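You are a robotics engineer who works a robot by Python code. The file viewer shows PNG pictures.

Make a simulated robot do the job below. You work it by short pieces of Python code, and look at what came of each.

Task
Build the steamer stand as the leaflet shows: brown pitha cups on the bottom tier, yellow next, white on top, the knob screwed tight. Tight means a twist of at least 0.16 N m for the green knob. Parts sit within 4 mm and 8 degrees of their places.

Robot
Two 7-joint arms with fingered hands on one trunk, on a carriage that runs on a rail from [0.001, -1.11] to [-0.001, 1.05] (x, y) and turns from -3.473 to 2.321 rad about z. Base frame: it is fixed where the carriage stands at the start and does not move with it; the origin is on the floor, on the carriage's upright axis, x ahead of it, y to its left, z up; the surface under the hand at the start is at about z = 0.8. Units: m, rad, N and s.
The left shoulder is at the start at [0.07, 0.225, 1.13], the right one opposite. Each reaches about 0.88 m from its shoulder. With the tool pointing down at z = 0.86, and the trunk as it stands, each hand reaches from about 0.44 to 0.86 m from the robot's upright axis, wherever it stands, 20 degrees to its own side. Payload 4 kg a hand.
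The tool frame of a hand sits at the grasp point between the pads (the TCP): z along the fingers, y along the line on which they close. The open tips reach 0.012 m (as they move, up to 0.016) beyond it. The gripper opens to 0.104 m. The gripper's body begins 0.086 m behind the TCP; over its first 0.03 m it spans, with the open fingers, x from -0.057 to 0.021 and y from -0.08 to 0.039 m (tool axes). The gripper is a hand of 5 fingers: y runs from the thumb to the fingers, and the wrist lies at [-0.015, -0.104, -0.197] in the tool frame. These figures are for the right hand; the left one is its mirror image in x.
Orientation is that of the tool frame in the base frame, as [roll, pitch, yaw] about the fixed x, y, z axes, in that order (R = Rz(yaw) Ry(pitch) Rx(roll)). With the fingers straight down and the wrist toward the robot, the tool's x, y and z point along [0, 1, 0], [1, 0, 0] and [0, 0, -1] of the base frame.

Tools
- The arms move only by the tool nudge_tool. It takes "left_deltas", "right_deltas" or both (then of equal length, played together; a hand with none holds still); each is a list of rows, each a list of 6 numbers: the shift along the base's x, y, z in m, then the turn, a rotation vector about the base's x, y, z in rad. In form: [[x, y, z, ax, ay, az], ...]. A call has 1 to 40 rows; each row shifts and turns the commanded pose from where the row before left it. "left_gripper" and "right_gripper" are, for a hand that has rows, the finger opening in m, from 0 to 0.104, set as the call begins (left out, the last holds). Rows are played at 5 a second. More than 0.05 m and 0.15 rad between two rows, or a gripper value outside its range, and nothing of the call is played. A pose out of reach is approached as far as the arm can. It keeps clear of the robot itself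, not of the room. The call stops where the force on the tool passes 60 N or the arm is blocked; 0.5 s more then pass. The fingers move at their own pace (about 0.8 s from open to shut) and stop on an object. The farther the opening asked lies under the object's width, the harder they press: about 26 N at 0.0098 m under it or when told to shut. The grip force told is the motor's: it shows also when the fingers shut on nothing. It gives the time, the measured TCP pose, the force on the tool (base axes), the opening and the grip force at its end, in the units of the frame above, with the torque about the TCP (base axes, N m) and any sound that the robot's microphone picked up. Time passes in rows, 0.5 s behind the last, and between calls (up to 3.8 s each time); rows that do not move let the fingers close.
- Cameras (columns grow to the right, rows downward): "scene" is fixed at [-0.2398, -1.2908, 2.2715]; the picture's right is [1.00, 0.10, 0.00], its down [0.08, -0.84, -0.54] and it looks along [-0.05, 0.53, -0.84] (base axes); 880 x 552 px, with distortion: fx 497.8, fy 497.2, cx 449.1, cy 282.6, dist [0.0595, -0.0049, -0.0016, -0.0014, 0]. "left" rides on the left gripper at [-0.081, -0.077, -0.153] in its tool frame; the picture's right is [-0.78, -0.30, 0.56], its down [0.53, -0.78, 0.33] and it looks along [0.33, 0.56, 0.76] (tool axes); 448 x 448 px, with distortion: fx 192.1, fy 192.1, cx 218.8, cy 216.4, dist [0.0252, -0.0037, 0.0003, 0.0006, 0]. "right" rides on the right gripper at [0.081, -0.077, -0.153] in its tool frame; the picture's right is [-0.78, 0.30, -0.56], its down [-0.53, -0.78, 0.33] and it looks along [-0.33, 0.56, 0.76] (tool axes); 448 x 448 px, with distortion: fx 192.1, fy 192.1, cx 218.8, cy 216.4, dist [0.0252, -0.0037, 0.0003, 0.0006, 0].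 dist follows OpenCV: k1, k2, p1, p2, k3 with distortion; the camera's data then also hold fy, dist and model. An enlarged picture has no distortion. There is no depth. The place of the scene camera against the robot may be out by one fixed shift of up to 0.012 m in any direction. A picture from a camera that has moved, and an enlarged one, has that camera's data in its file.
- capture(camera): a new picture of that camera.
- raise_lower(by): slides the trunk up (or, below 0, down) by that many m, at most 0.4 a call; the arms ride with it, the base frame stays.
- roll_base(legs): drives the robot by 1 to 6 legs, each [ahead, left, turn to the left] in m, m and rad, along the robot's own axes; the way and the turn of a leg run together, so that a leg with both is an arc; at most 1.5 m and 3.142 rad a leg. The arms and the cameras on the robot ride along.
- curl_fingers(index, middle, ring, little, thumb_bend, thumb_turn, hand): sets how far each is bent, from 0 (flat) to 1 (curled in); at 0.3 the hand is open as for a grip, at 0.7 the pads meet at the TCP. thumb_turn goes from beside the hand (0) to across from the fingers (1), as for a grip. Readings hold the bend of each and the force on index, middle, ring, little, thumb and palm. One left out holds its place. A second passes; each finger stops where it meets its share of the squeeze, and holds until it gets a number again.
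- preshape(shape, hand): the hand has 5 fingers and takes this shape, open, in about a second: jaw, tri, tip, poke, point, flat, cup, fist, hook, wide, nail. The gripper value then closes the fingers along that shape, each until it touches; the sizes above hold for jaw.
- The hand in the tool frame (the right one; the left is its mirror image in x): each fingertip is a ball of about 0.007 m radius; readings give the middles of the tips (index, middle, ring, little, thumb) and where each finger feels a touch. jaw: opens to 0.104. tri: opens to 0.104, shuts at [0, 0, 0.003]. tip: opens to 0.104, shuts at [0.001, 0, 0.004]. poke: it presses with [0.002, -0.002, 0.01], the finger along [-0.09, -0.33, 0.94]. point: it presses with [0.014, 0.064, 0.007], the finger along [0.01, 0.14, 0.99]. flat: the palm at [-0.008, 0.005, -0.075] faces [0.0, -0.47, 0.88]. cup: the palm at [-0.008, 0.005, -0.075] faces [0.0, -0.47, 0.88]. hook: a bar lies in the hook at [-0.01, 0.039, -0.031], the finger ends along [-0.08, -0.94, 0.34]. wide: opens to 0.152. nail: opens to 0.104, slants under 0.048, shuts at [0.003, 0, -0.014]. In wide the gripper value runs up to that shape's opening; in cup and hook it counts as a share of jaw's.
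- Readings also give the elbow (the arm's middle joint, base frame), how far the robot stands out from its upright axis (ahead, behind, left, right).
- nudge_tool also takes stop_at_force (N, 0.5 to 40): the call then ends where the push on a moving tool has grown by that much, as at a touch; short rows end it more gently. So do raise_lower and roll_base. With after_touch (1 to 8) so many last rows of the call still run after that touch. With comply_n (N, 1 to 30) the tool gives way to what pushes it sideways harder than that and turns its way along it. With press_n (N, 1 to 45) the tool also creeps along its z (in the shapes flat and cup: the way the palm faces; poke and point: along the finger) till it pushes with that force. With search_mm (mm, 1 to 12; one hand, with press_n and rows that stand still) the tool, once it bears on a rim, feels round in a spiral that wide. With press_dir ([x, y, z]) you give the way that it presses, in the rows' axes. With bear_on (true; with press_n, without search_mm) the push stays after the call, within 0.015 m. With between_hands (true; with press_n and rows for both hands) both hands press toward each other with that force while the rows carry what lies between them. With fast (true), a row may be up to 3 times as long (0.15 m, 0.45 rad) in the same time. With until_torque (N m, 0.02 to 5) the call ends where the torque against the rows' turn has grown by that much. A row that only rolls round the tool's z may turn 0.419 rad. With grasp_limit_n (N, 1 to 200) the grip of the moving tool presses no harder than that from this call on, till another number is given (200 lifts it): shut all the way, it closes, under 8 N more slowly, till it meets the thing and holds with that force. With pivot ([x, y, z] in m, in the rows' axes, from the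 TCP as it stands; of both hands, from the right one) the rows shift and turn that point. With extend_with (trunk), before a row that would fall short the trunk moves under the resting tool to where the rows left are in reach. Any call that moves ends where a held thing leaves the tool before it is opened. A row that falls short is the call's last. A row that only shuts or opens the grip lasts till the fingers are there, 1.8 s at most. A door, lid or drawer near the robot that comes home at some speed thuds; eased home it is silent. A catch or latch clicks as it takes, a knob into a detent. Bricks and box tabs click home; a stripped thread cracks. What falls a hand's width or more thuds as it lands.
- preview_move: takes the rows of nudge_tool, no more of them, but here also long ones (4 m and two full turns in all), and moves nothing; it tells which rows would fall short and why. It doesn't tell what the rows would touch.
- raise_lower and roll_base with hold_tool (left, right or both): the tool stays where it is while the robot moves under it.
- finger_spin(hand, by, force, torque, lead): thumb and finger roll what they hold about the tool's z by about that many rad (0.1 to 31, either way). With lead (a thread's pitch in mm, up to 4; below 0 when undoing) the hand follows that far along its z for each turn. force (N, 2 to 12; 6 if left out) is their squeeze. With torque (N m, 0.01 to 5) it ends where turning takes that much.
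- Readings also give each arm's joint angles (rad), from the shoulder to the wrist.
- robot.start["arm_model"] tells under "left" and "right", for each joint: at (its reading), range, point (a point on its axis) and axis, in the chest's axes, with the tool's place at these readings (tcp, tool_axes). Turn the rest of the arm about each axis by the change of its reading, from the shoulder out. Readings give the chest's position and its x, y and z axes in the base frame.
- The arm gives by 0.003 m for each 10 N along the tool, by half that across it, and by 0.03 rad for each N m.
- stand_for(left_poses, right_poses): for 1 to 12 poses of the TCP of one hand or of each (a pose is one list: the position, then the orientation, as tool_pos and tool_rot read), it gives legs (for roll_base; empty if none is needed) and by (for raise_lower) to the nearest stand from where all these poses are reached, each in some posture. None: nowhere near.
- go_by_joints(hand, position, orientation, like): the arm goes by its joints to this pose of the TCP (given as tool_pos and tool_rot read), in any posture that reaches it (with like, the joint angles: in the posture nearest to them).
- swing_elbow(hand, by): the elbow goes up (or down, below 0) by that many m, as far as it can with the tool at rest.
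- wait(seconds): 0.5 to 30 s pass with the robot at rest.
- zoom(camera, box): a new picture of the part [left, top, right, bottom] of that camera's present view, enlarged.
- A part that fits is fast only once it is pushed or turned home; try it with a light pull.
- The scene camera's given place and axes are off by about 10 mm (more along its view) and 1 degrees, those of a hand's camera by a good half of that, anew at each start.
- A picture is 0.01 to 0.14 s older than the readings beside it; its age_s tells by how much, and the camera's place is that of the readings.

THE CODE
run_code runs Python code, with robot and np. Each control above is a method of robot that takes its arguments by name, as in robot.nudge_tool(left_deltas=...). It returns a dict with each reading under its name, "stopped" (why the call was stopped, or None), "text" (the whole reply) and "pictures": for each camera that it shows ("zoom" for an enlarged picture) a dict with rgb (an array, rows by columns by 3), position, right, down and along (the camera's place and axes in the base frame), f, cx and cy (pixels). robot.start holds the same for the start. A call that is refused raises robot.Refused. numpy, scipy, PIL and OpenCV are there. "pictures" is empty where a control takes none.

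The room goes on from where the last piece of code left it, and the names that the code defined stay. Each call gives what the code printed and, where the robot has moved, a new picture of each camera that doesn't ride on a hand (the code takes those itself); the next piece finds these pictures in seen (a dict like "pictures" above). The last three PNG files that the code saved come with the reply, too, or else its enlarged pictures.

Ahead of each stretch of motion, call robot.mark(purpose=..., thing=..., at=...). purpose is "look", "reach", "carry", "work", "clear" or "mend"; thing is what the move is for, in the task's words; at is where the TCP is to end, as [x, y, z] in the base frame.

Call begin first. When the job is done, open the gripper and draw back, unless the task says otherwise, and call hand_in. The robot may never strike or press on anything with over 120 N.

Request:
begin()

```text
The code runs in /workdir/runs/start0.
clock: 0.0
left_tool_pos: [0.6484, -0.0106, 1.099]
left_tool_rot: [-3.14, 0.0, 1.573]
left_force: [-0.3, -0.4, -0.1]
left_torque: [0.03, 0.01, -0.02]
left_opening: 0.1035
left_finger_force: 0.2
left_shape: jaw
left_bend: [0.3, 0.3, 0.3, 0.3, 0.3, 0.97]
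left_finger forces: [0.0, 0.0, 0.0, 0.0, 0.1, 0.1]
left_fingertips: [[-0.007, 0.0577, 0.0025], [0.0112, 0.0592, 0.0038], [0.0281, 0.0598, 0.0003], [0.0433, 0.0571, -0.0185], [0.0, -0.0592, 0.0023]]
left_joint angles: [1.525, 0.094, -0.948, 1.302, 0.744, -1.791, 0.885]
left_elbow: [0.4089, 0.2398, 1.1261]
right_tool_pos: [0.3708, -0.4493, 1.1356]
right_tool_rot: [-3.14, -0.001, 1.571]
right_force: [0.5, -0.3, 0.5]
right_torque: [-0.01, -0.01, 0.0]
right_opening: 0.1037
right_finger_force: 0.0
right_shape: jaw
right_bend: [0.3, 0.3, 0.3, 0.3, 0.3, 0.97]
right_finger forces: [0.0, 0.0, 0.0, 0.0, 0.0, 0.0]
right_fingertips: [[0.0058, 0.0581, 0.0035], [-0.0118, 0.0592, 0.0042], [-0.0275, 0.0591, 0.0004], [-0.043, 0.0569, -0.0195], [0.0001, -0.0594, 0.002]]
right_joint angles: [0.922, 2.011, -0.443, 2.079, 1.888, -1.255, 0.3]
right_elbow: [-0.0295, -0.5342, 1.2291]
trunk travel left (down, up): [-0.625, 0.315]
robot x, y, heading: [0.0004, 0.0045, 0.001]
stands out: [0.726, 0.228, 1.27, 1.33]
chest position: [0.0004, 0.0004, 1.1309]
chest axes: [[1.0, 0.0, 0.0], [0.0, 1.0, 0.0], [0.0, 0.0, 1.0]]
at 0 s; pictures: scene
```

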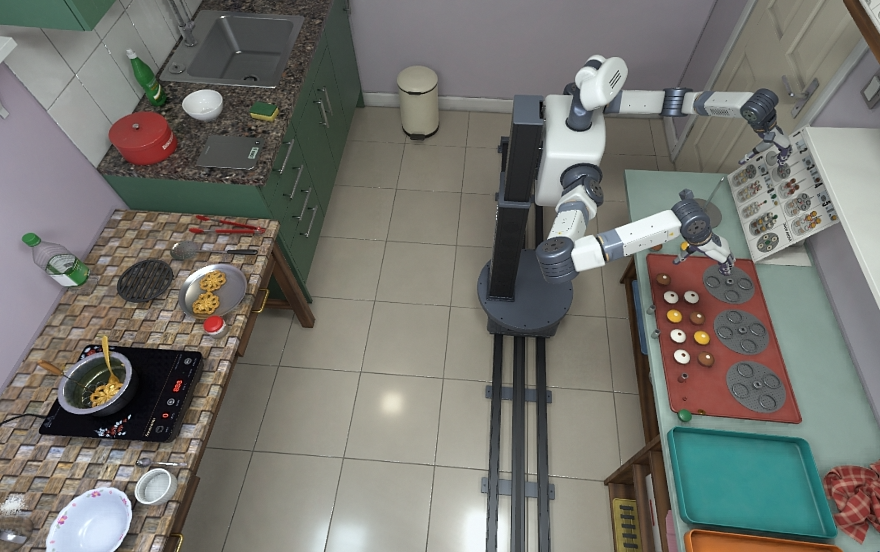

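```python
from PIL import Image
import cv2
print(robot.start.keys())
print(robot.start['arm_model'])
def save(p,name,scale=1):
    im=Image.fromarray(p['rgb'])
    if scale!=1: im=im.resize((int(im.width*scale),int(im.height*scale)),Image.LANCZOS)
    im.save(name)
z=robot.zoom(camera='scene',box=[715,120,855,270])
print(z['text']); print({k:v for k,v in z['pictures']['zoom'].items() if k!='rgb'}, z['pictures']['zoom']['rgb'].shape)
save(z['pictures']['zoom'],'a.png')
z=robot.zoom(camera='scene',box=[630,240,820,430])
save(z['pictures']['zoom'],'b.png')
z=robot.zoom(camera='scene',box=[630,160,760,290])
save(z['pictures']['zoom'],'c.png')
```

```text
dict_keys(['stopped', 'text', 'clock', 'left_tool_pos', 'left_tool_rot', 'left_force', 'left_torque', 'left_opening', 'left_finger_force', 'left_shape', 'left_bend', 'left_finger forces', 'left_fingertips', 'left_joint angles', 'left_elbow', 'right_tool_pos', 'right_tool_rot', 'right_force', 'right_torque', 'right_opening', 'right_finger_force', 'right_shape', 'right_bend', 'right_finger forces', 'right_fingertips', 'right_joint angles', 'right_elbow', 'trunk travel left (down, up)', 'robot x, y, heading', 'stands out', 'chest position', 'chest axes', 'pictures', 'arm_model'])
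{'left': {'at': [1.52507, 0.09477, -0.94806, 1.30184, 0.74421, -1.79071, 0.88471], 'range': [[-1.15192, 2.96706], [-0.40143, 2.56563], [-2.56563, 2.56563], [0.03491, 2.51327], [-2.86234, 2.86234], [-2.00713, 2.00713], [-3.00197, 3.00197]], 'point': [[0.07, 0.155, 0.0], [0.07, 0.225, 0.0], [0.1714, 0.2346, -0.0046], [0.4102, 0.241, -0.0039], [0.4661, 0.1699, 0.0481], [0.5453, 0.0057, 0.167], [0.5783, 0.0057, 0.123]], 'axis': [[0.0, -1.0, 0.0], [0.0457, 0.0, 0.999], [-0.9945, -0.0946, 0.0455], [0.0181, -0.5806, -0.814], [-0.364, 0.7544, -0.5462], [-0.6175, -0.6345, -0.4649], [-0.6011, -0.0005, 0.7992]], 'slides': [False, False, False, False, False, False, False], 'tcp': [0.6495, -0.0092, -0.0304], 'tool_axes': [[-0.0013, 1.0, -0.0004], [1.0, 0.0013, -0.0009], [-0.0009, -0.0004, -1.0]]}, 'right': {'at': [0.92188, 2.01097, -0.44349, 2.07904, 1.88792, -1.25454, 0.2995], 'range': [[-1.15192, 2.96706], [-0.40143, 2.56563], [-2.56563, 2.56563], [0.03491, 2.51327], [-2.86234, 2.86234], [-2.00713, 2.00713], [-3.00197, 3.00197]], 'point': [[0.07, -0.155, 0.0], [0.07, -0.225, 0.0], [0.0353, -0.3173, 0.0263], [-0.0284, -0.5363, 0.0973], [0.0675, -0.5251, 0.137], [0.266, -0.4641, 0.202], [0.2991, -0.464, 0.158]], 'axis': [[0.0, -1.0, 0.0], [-0.6043, 0.0, -0.7967], [-0.3395, -0.9047, 0.2575], [-0.3917, 0.3849, 0.8357], [0.9123, 0.2806, 0.2984], [0.2358, -0.9555, 0.1774], [0.6019, 0.0003, -0.7985]], 'slides': [False, False, False, False, False, False, False], 'tcp': [0.3704, -0.449, 0.0047], 'tool_axes': [[-0.0002, 1.0, 0.0002], [1.0, 0.0002, 0.0001], [0.0001, 0.0002, -1.0]]}}
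3.72 times; it has an f, cx and cy of its own
{'position': array([-0.2398, -1.2908,  2.2715]), 'right': array([0.9952, 0.0983, 0.    ]), 'down': array([ 0.0831, -0.8405, -0.5354]), 'along': array([-0.0527,  0.5328, -0.8446]), 'f': 1852.1, 'cx': -776.1, 'cy': 591.8, 'age_s': 0.116} (548, 880, 3)
at 0 s; pictures: a.png, b.png, c.png
```

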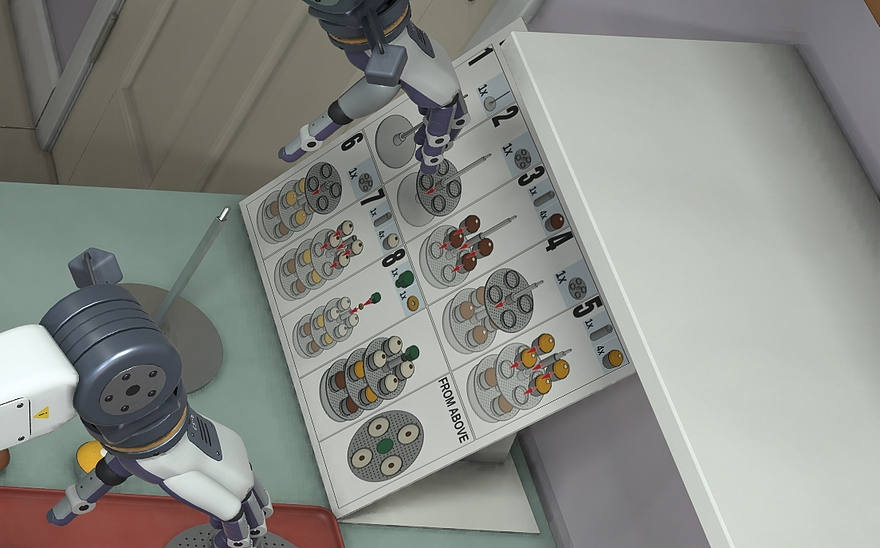

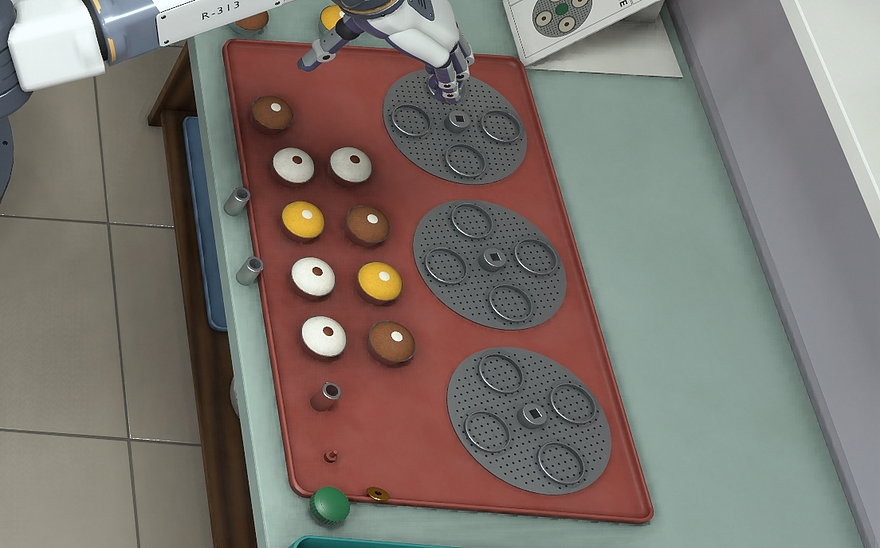

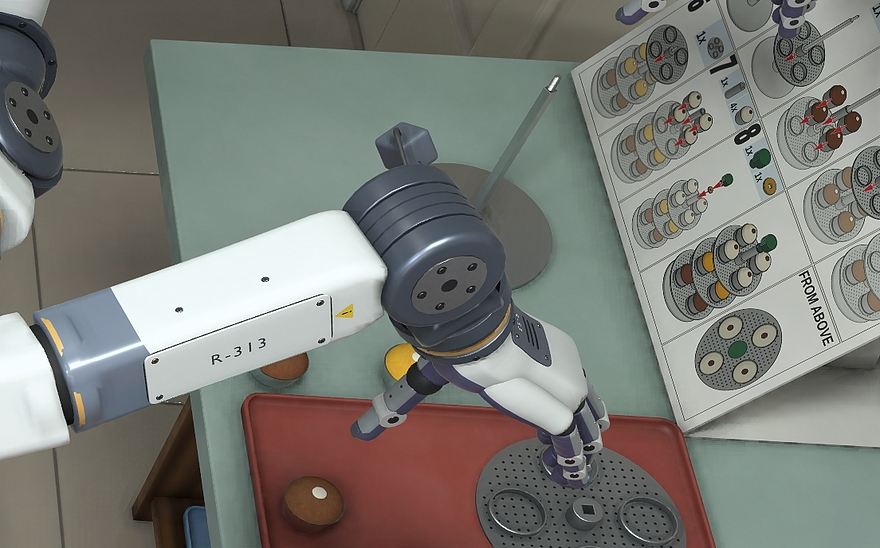

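```python
L0=robot.capture(camera='left')['pictures']['left']; R0=robot.capture(camera='right')['pictures']['right']
for p in (L0,R0): print({k:v for k,v in p.items() if k!='rgb'})
save(L0,'a.png',2); save(R0,'b.png',2)
z=robot.zoom(camera='scene',box=[725,130,845,265]); 
print(z['text'])
Image.fromarray(z['pictures']['zoom']['rgb']).rotate(75,expand=True,resample=Image.BICUBIC).save('c.png')
```

```text
{'position': array([ 0.574 , -0.0899,  1.2521]), 'right': array([-0.2955, -0.7758, -0.5574]), 'down': array([-0.778 ,  0.5341, -0.331 ]), 'along': array([ 0.5545,  0.3358, -0.7614]), 'f': 192.1, 'cx': 218.8, 'cy': 216.4, 'fy': 192.1, 'dist': array([ 0.0252, -0.0037,  0.0003,  0.0006,  0.    ]), 'model': 'radial', 'age_s': 0.114}
{'position': array([ 0.294 , -0.3679,  1.2872]), 'right': array([ 0.2965, -0.7754,  0.5575]), 'down': array([-0.7768, -0.5354, -0.3316]), 'along': array([ 0.5556, -0.3347, -0.761 ]), 'f': 192.1, 'cx': 218.8, 'cy': 216.4, 'fy': 192.1, 'dist': array([ 0.0252, -0.0037,  0.0003,  0.0006,  0.    ]), 'model': 'radial', 'age_s': 0.101}
4.13 times; it has an f, cx and cy of its own
at 0 s; pictures: a.png, b.png, c.png
```

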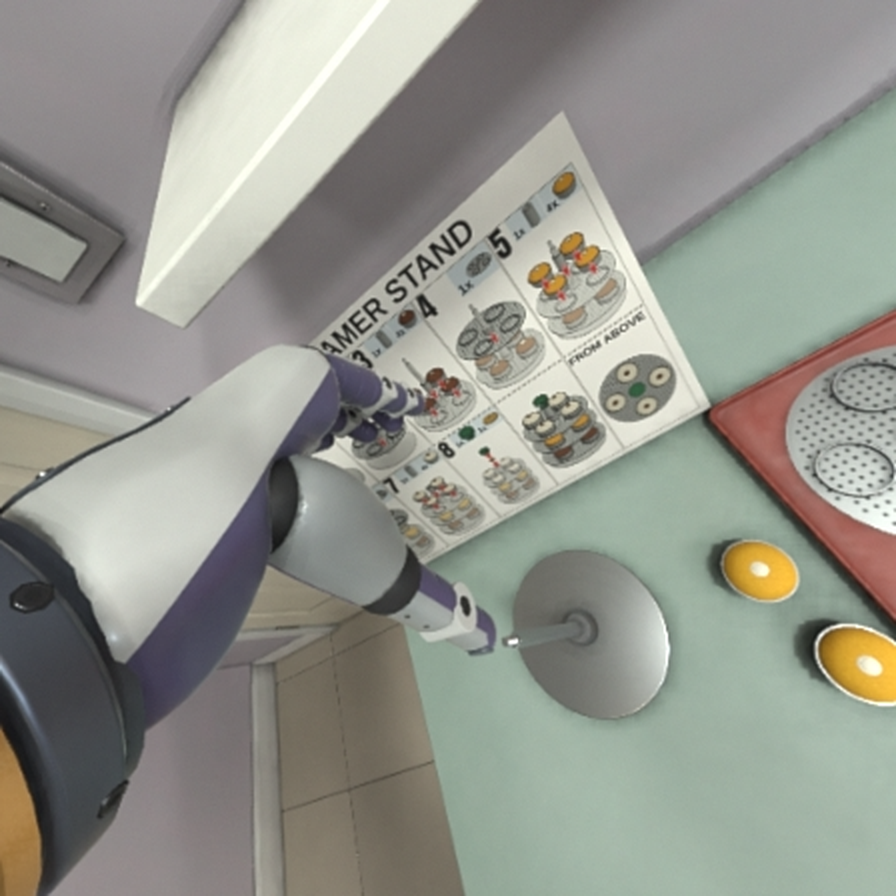

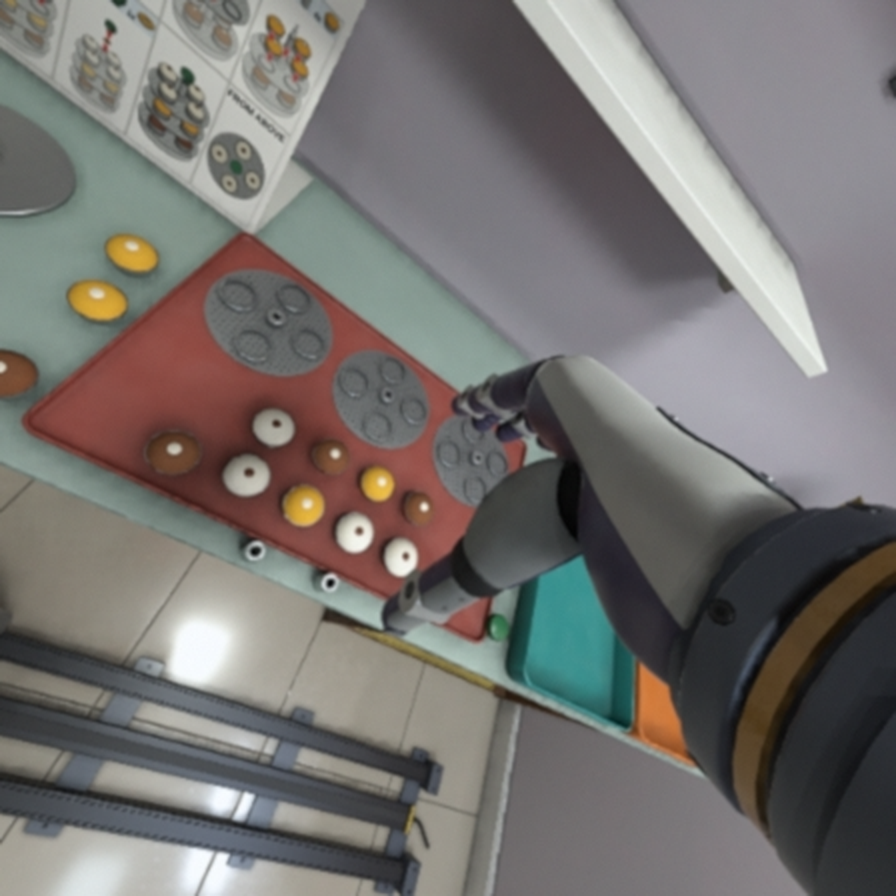

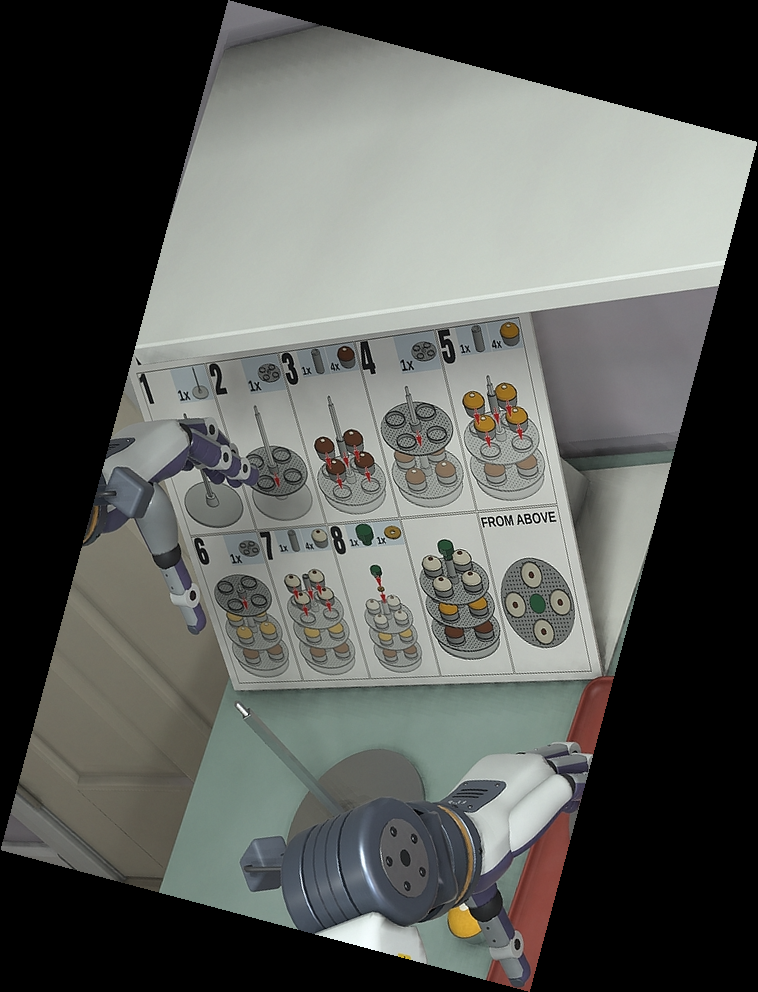

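```python
def zoom(cam,box):
    return robot.zoom(camera=cam,box=[float(b) for b in box])['pictures']['zoom']
z=zoom('scene',[745,130,845,230]); Image.fromarray(z['rgb']).rotate(68,expand=True,resample=Image.BICUBIC).resize((1300,1600),Image.LANCZOS).save('a.png')
z=zoom('scene',[715,170,805,262]); Image.fromarray(z['rgb']).rotate(68,expand=True,resample=Image.BICUBIC).resize((1300,1600),Image.LANCZOS).save('b.png')
z=zoom('left',[170,50,370,270]); save(z,'c.png',2)
```

```text
at 0 s; pictures: a.png, b.png, c.png
```

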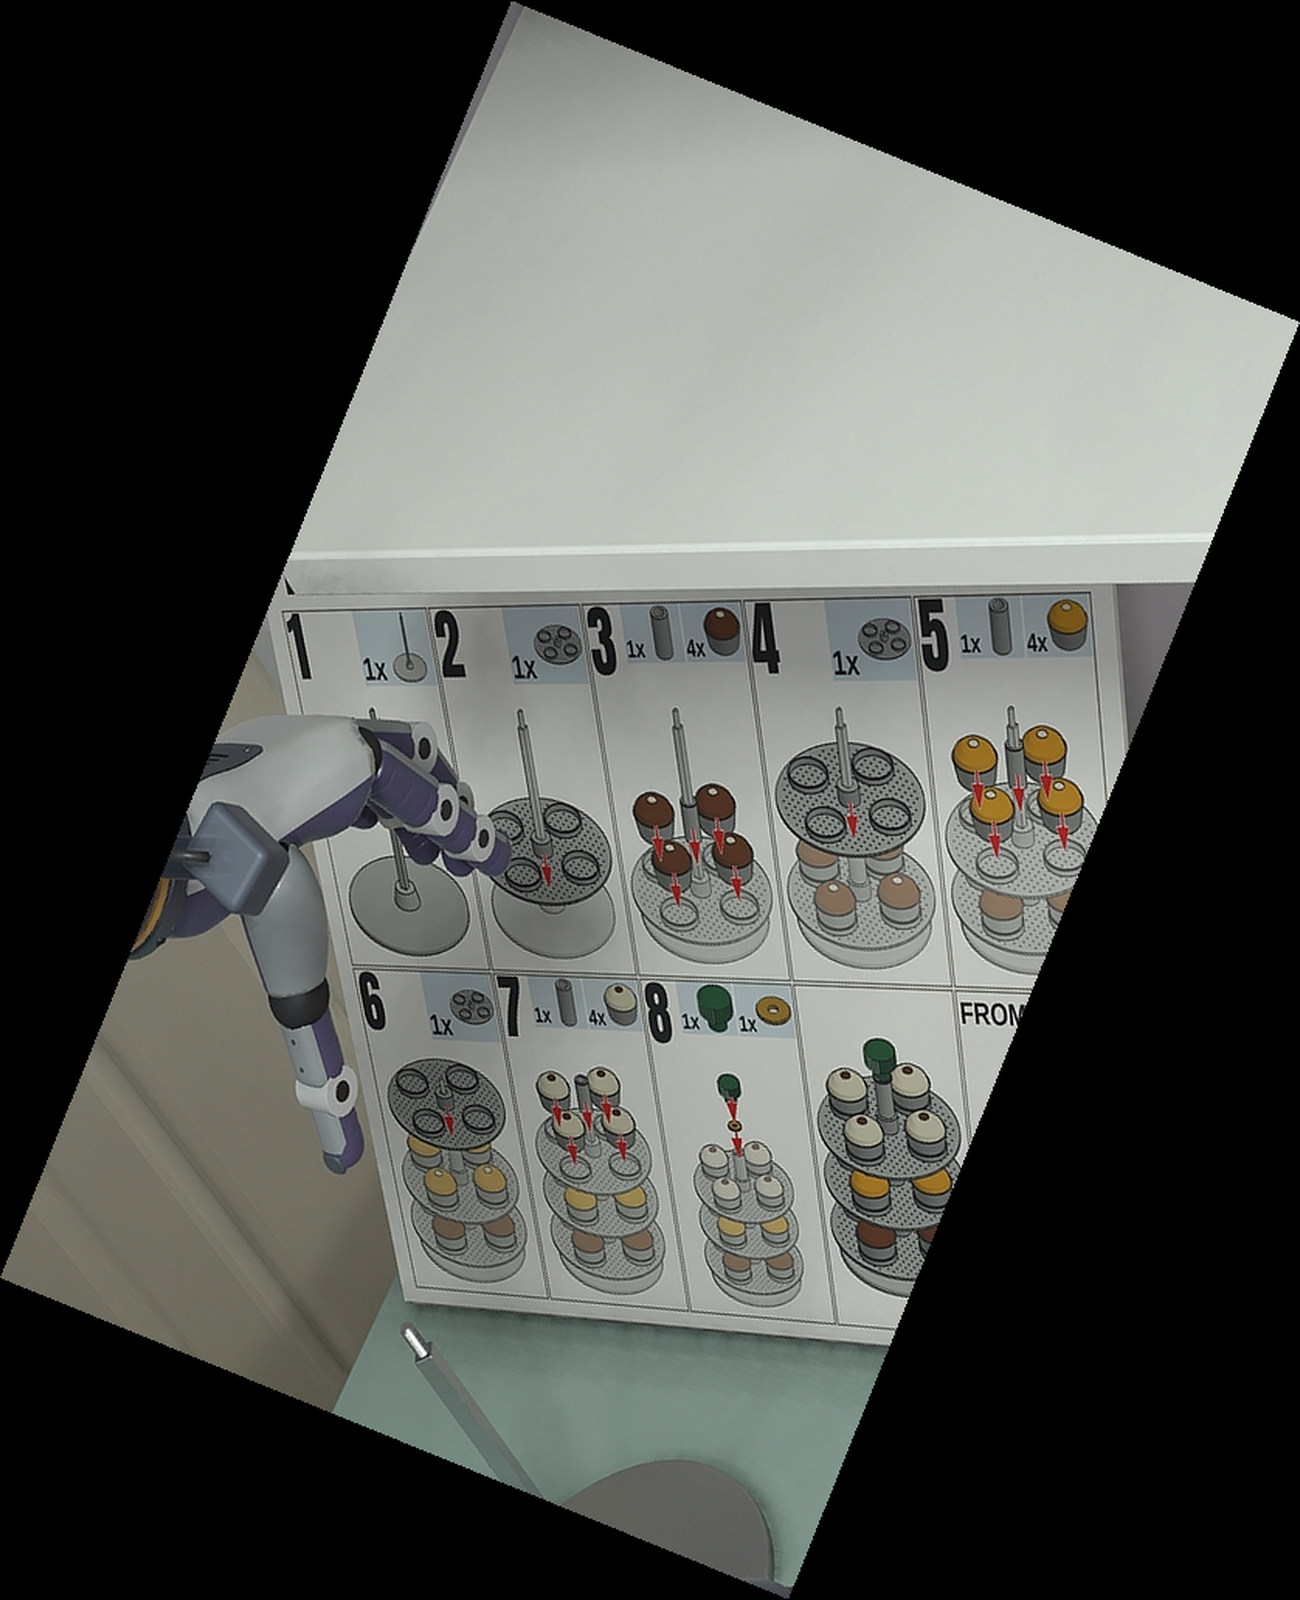

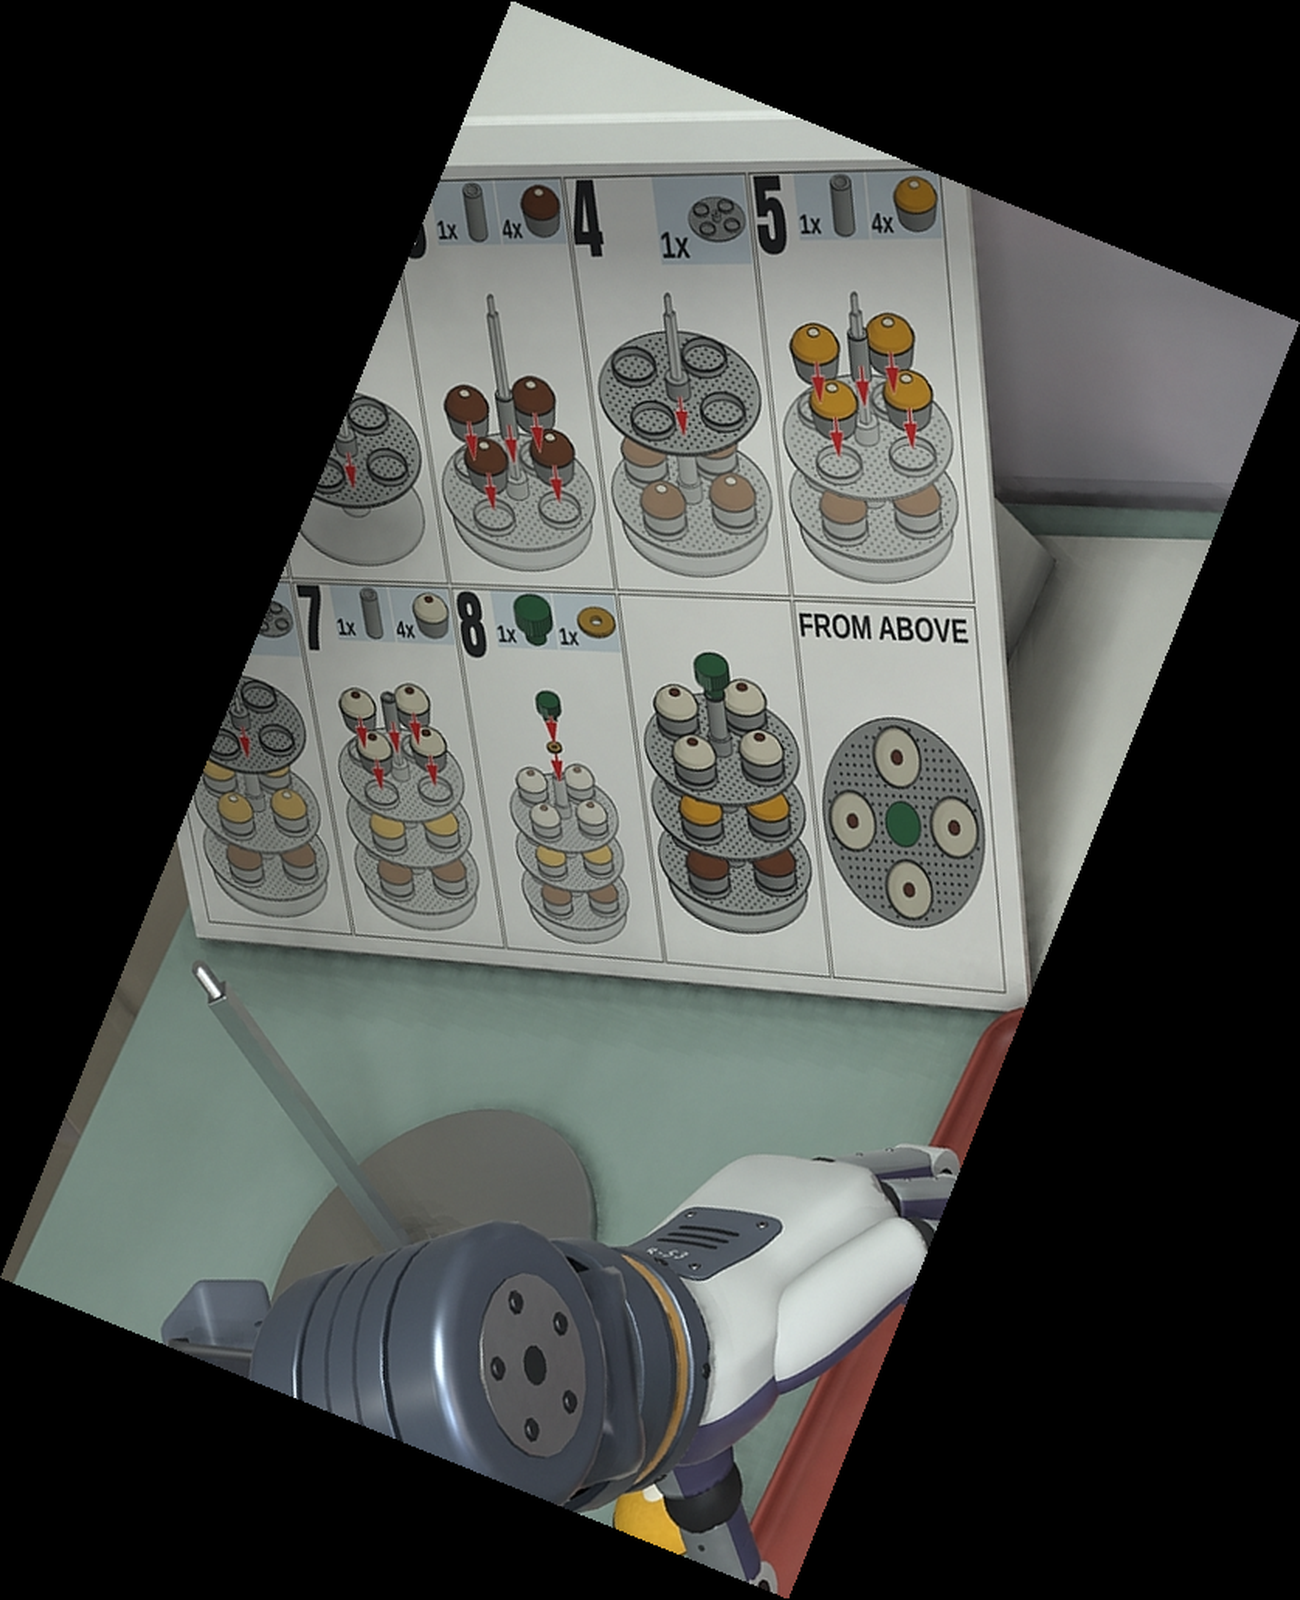

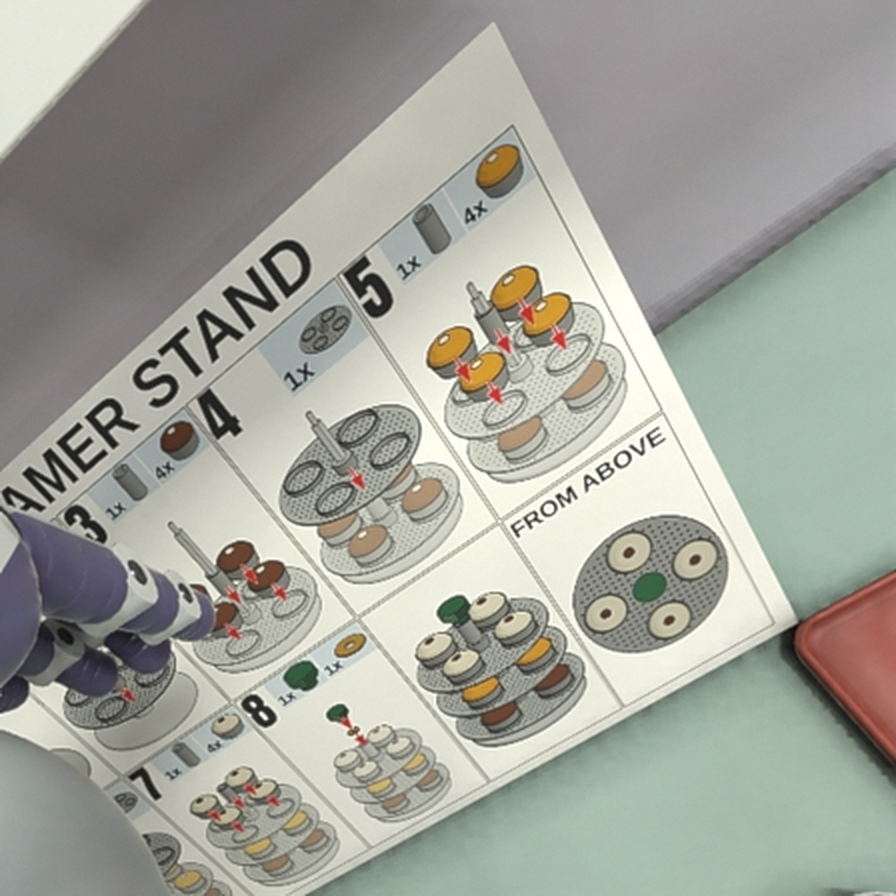

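```python
Z={}
Z['s1']=zoom('scene',[645,345,791,437]); save(Z['s1'],'a.png',2)
Z['s2']=zoom('scene',[635,280,781,372]); save(Z['s2'],'b.png',2)
Z['s3']=zoom('scene',[632,215,778,307]); save(Z['s3'],'c.png',2)
for k in Z: print({kk:v for kk,v in Z[k].items() if kk in('f','cx','cy')})
```

```text
{'f': 2982.9, 'cx': -1141.3, 'cy': -367.8}
{'f': 2985.5, 'cx': -1087.6, 'cy': 14.9}
{'f': 2988.2, 'cx': -1071.5, 'cy': 402.1}
at 0 s; pictures: a.png, b.png, c.png
```

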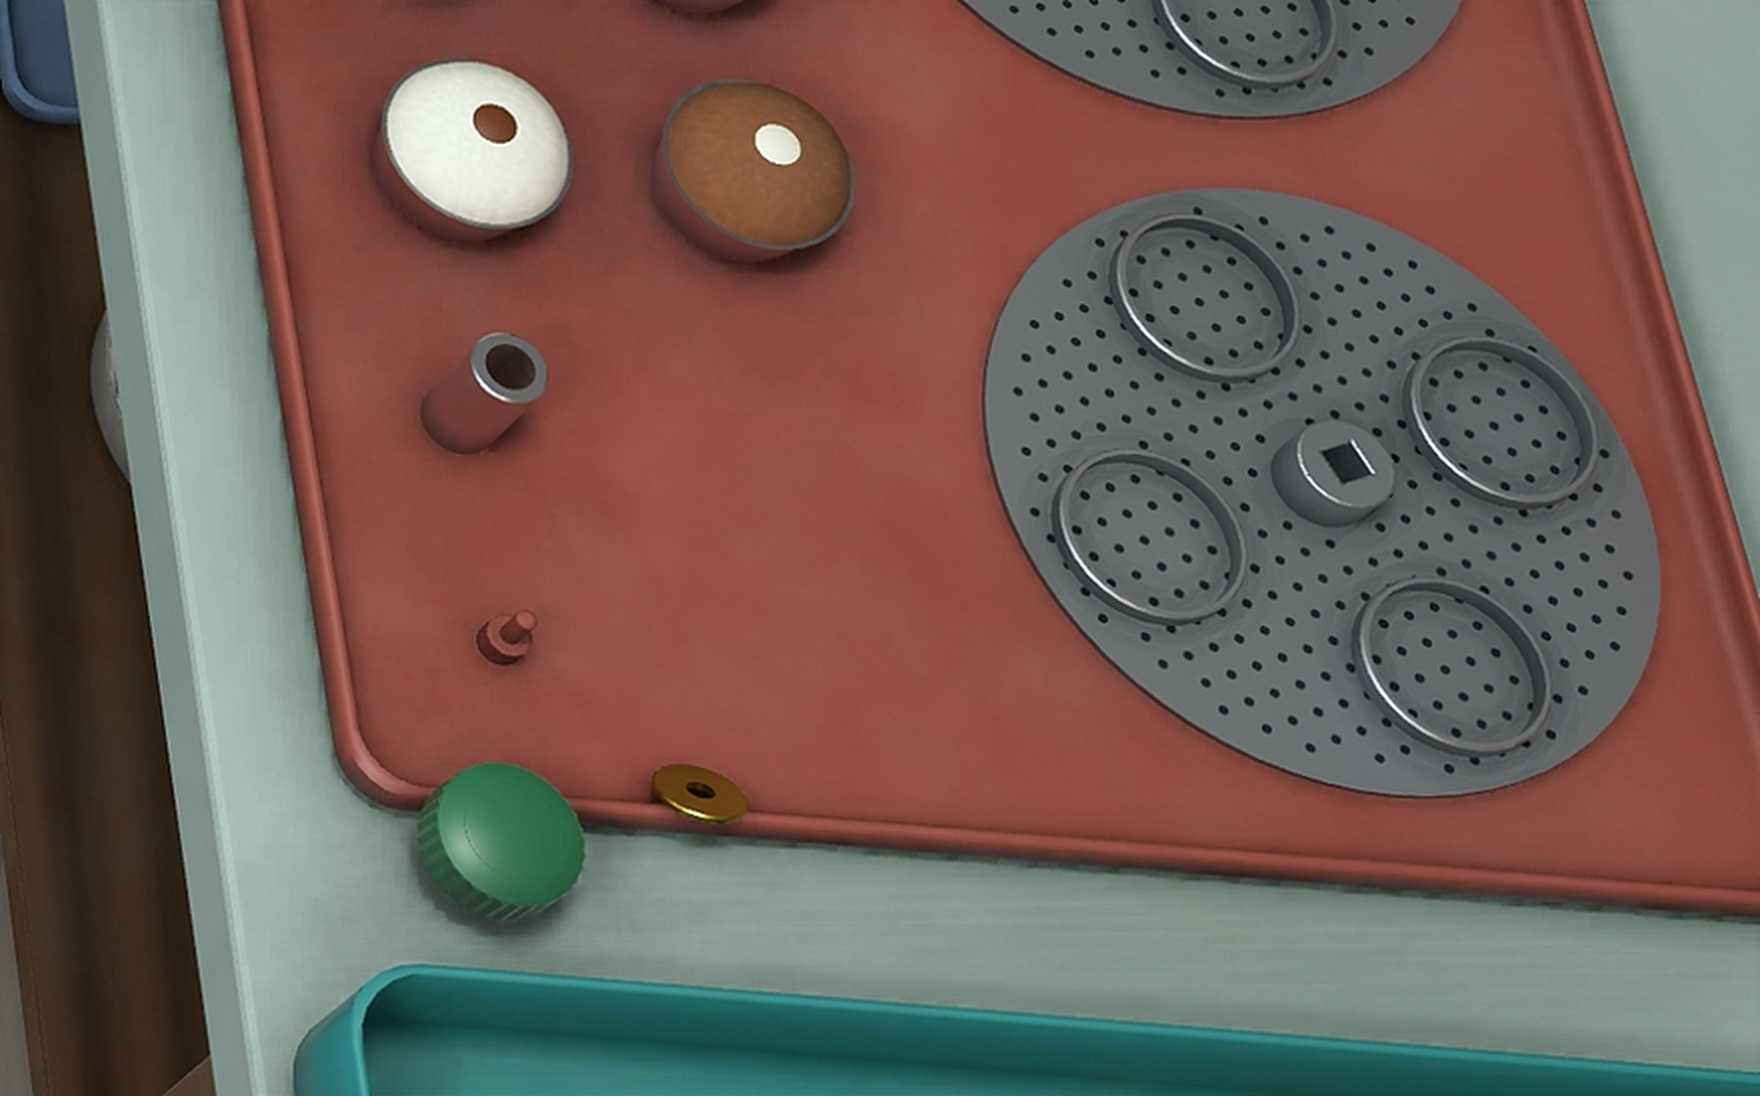

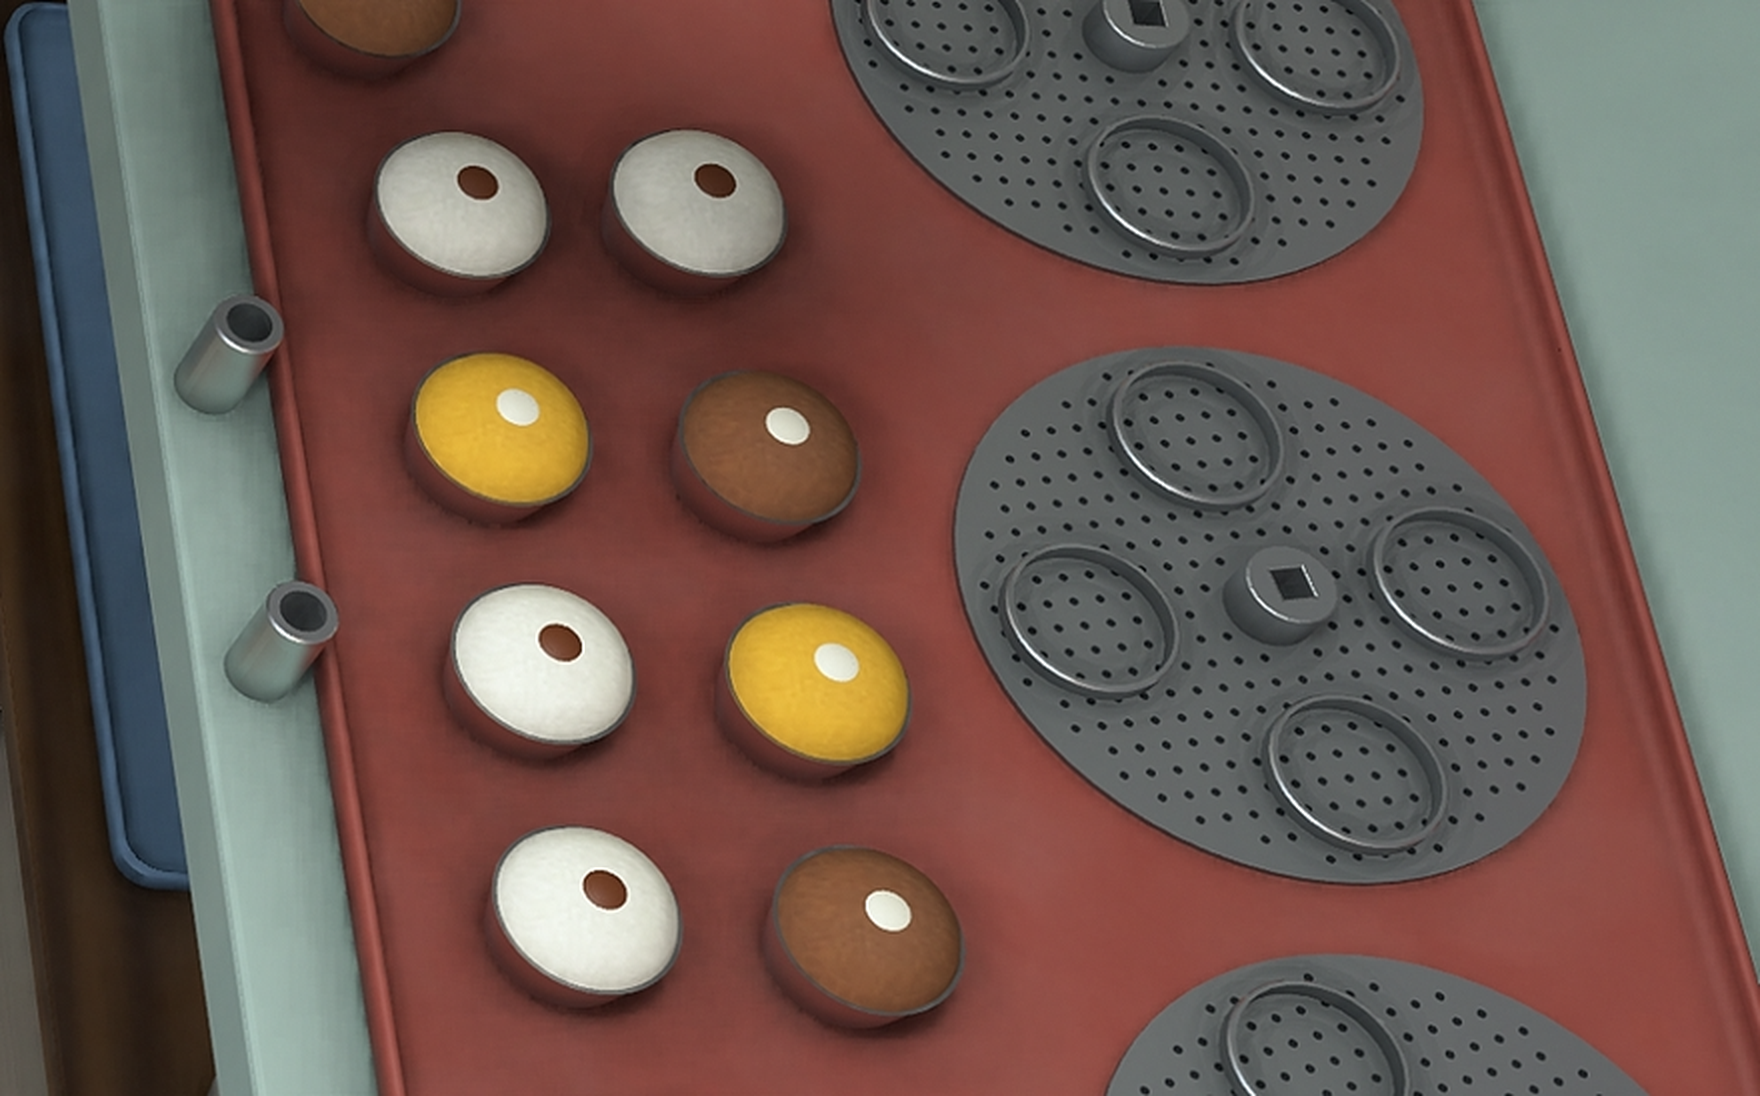

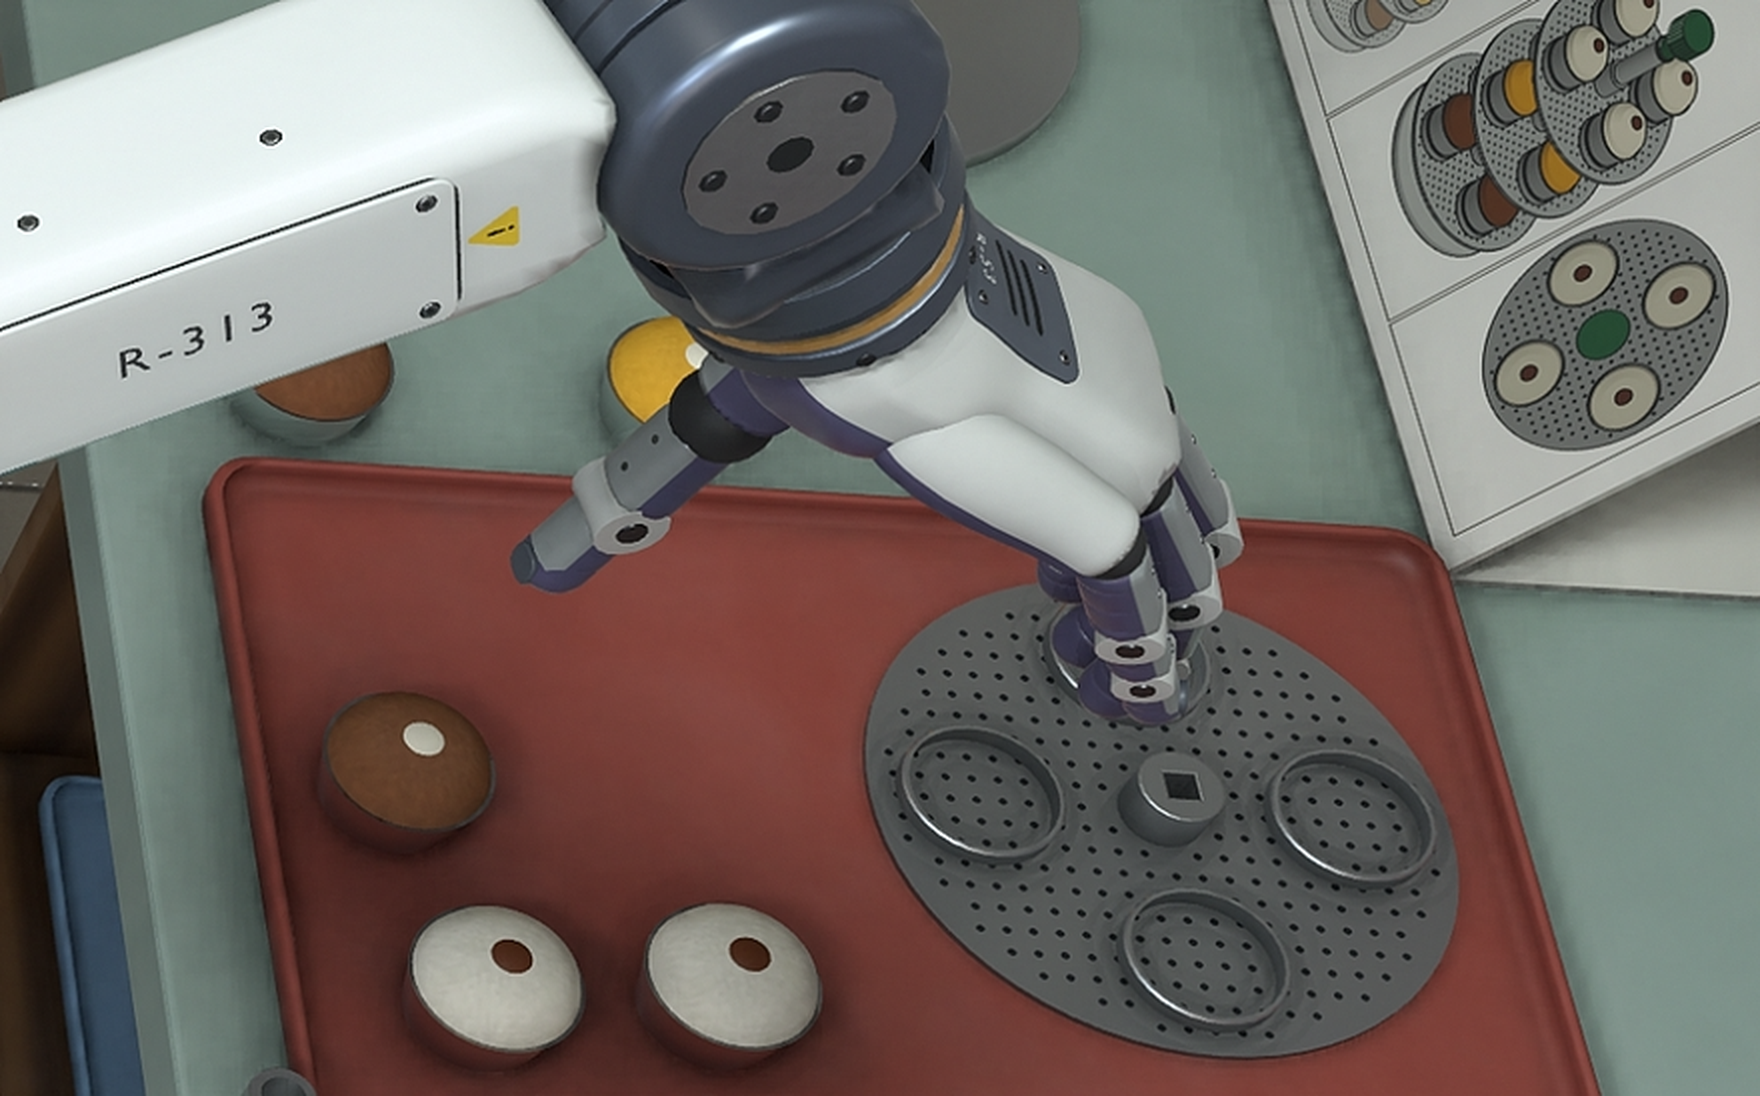

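```python
Z['l1']=zoom('left',[240,265,345,370]); save(Z['l1'],'a.png',2)
Z['r1']=zoom('right',[60,120,260,320]); save(Z['r1'],'b.png',2)
Z['s4']=zoom('scene',[660,160,806,252]); save(Z['s4'],'c.png',2)
```

```text
at 0 s; pictures: a.png, b.png, c.png
```

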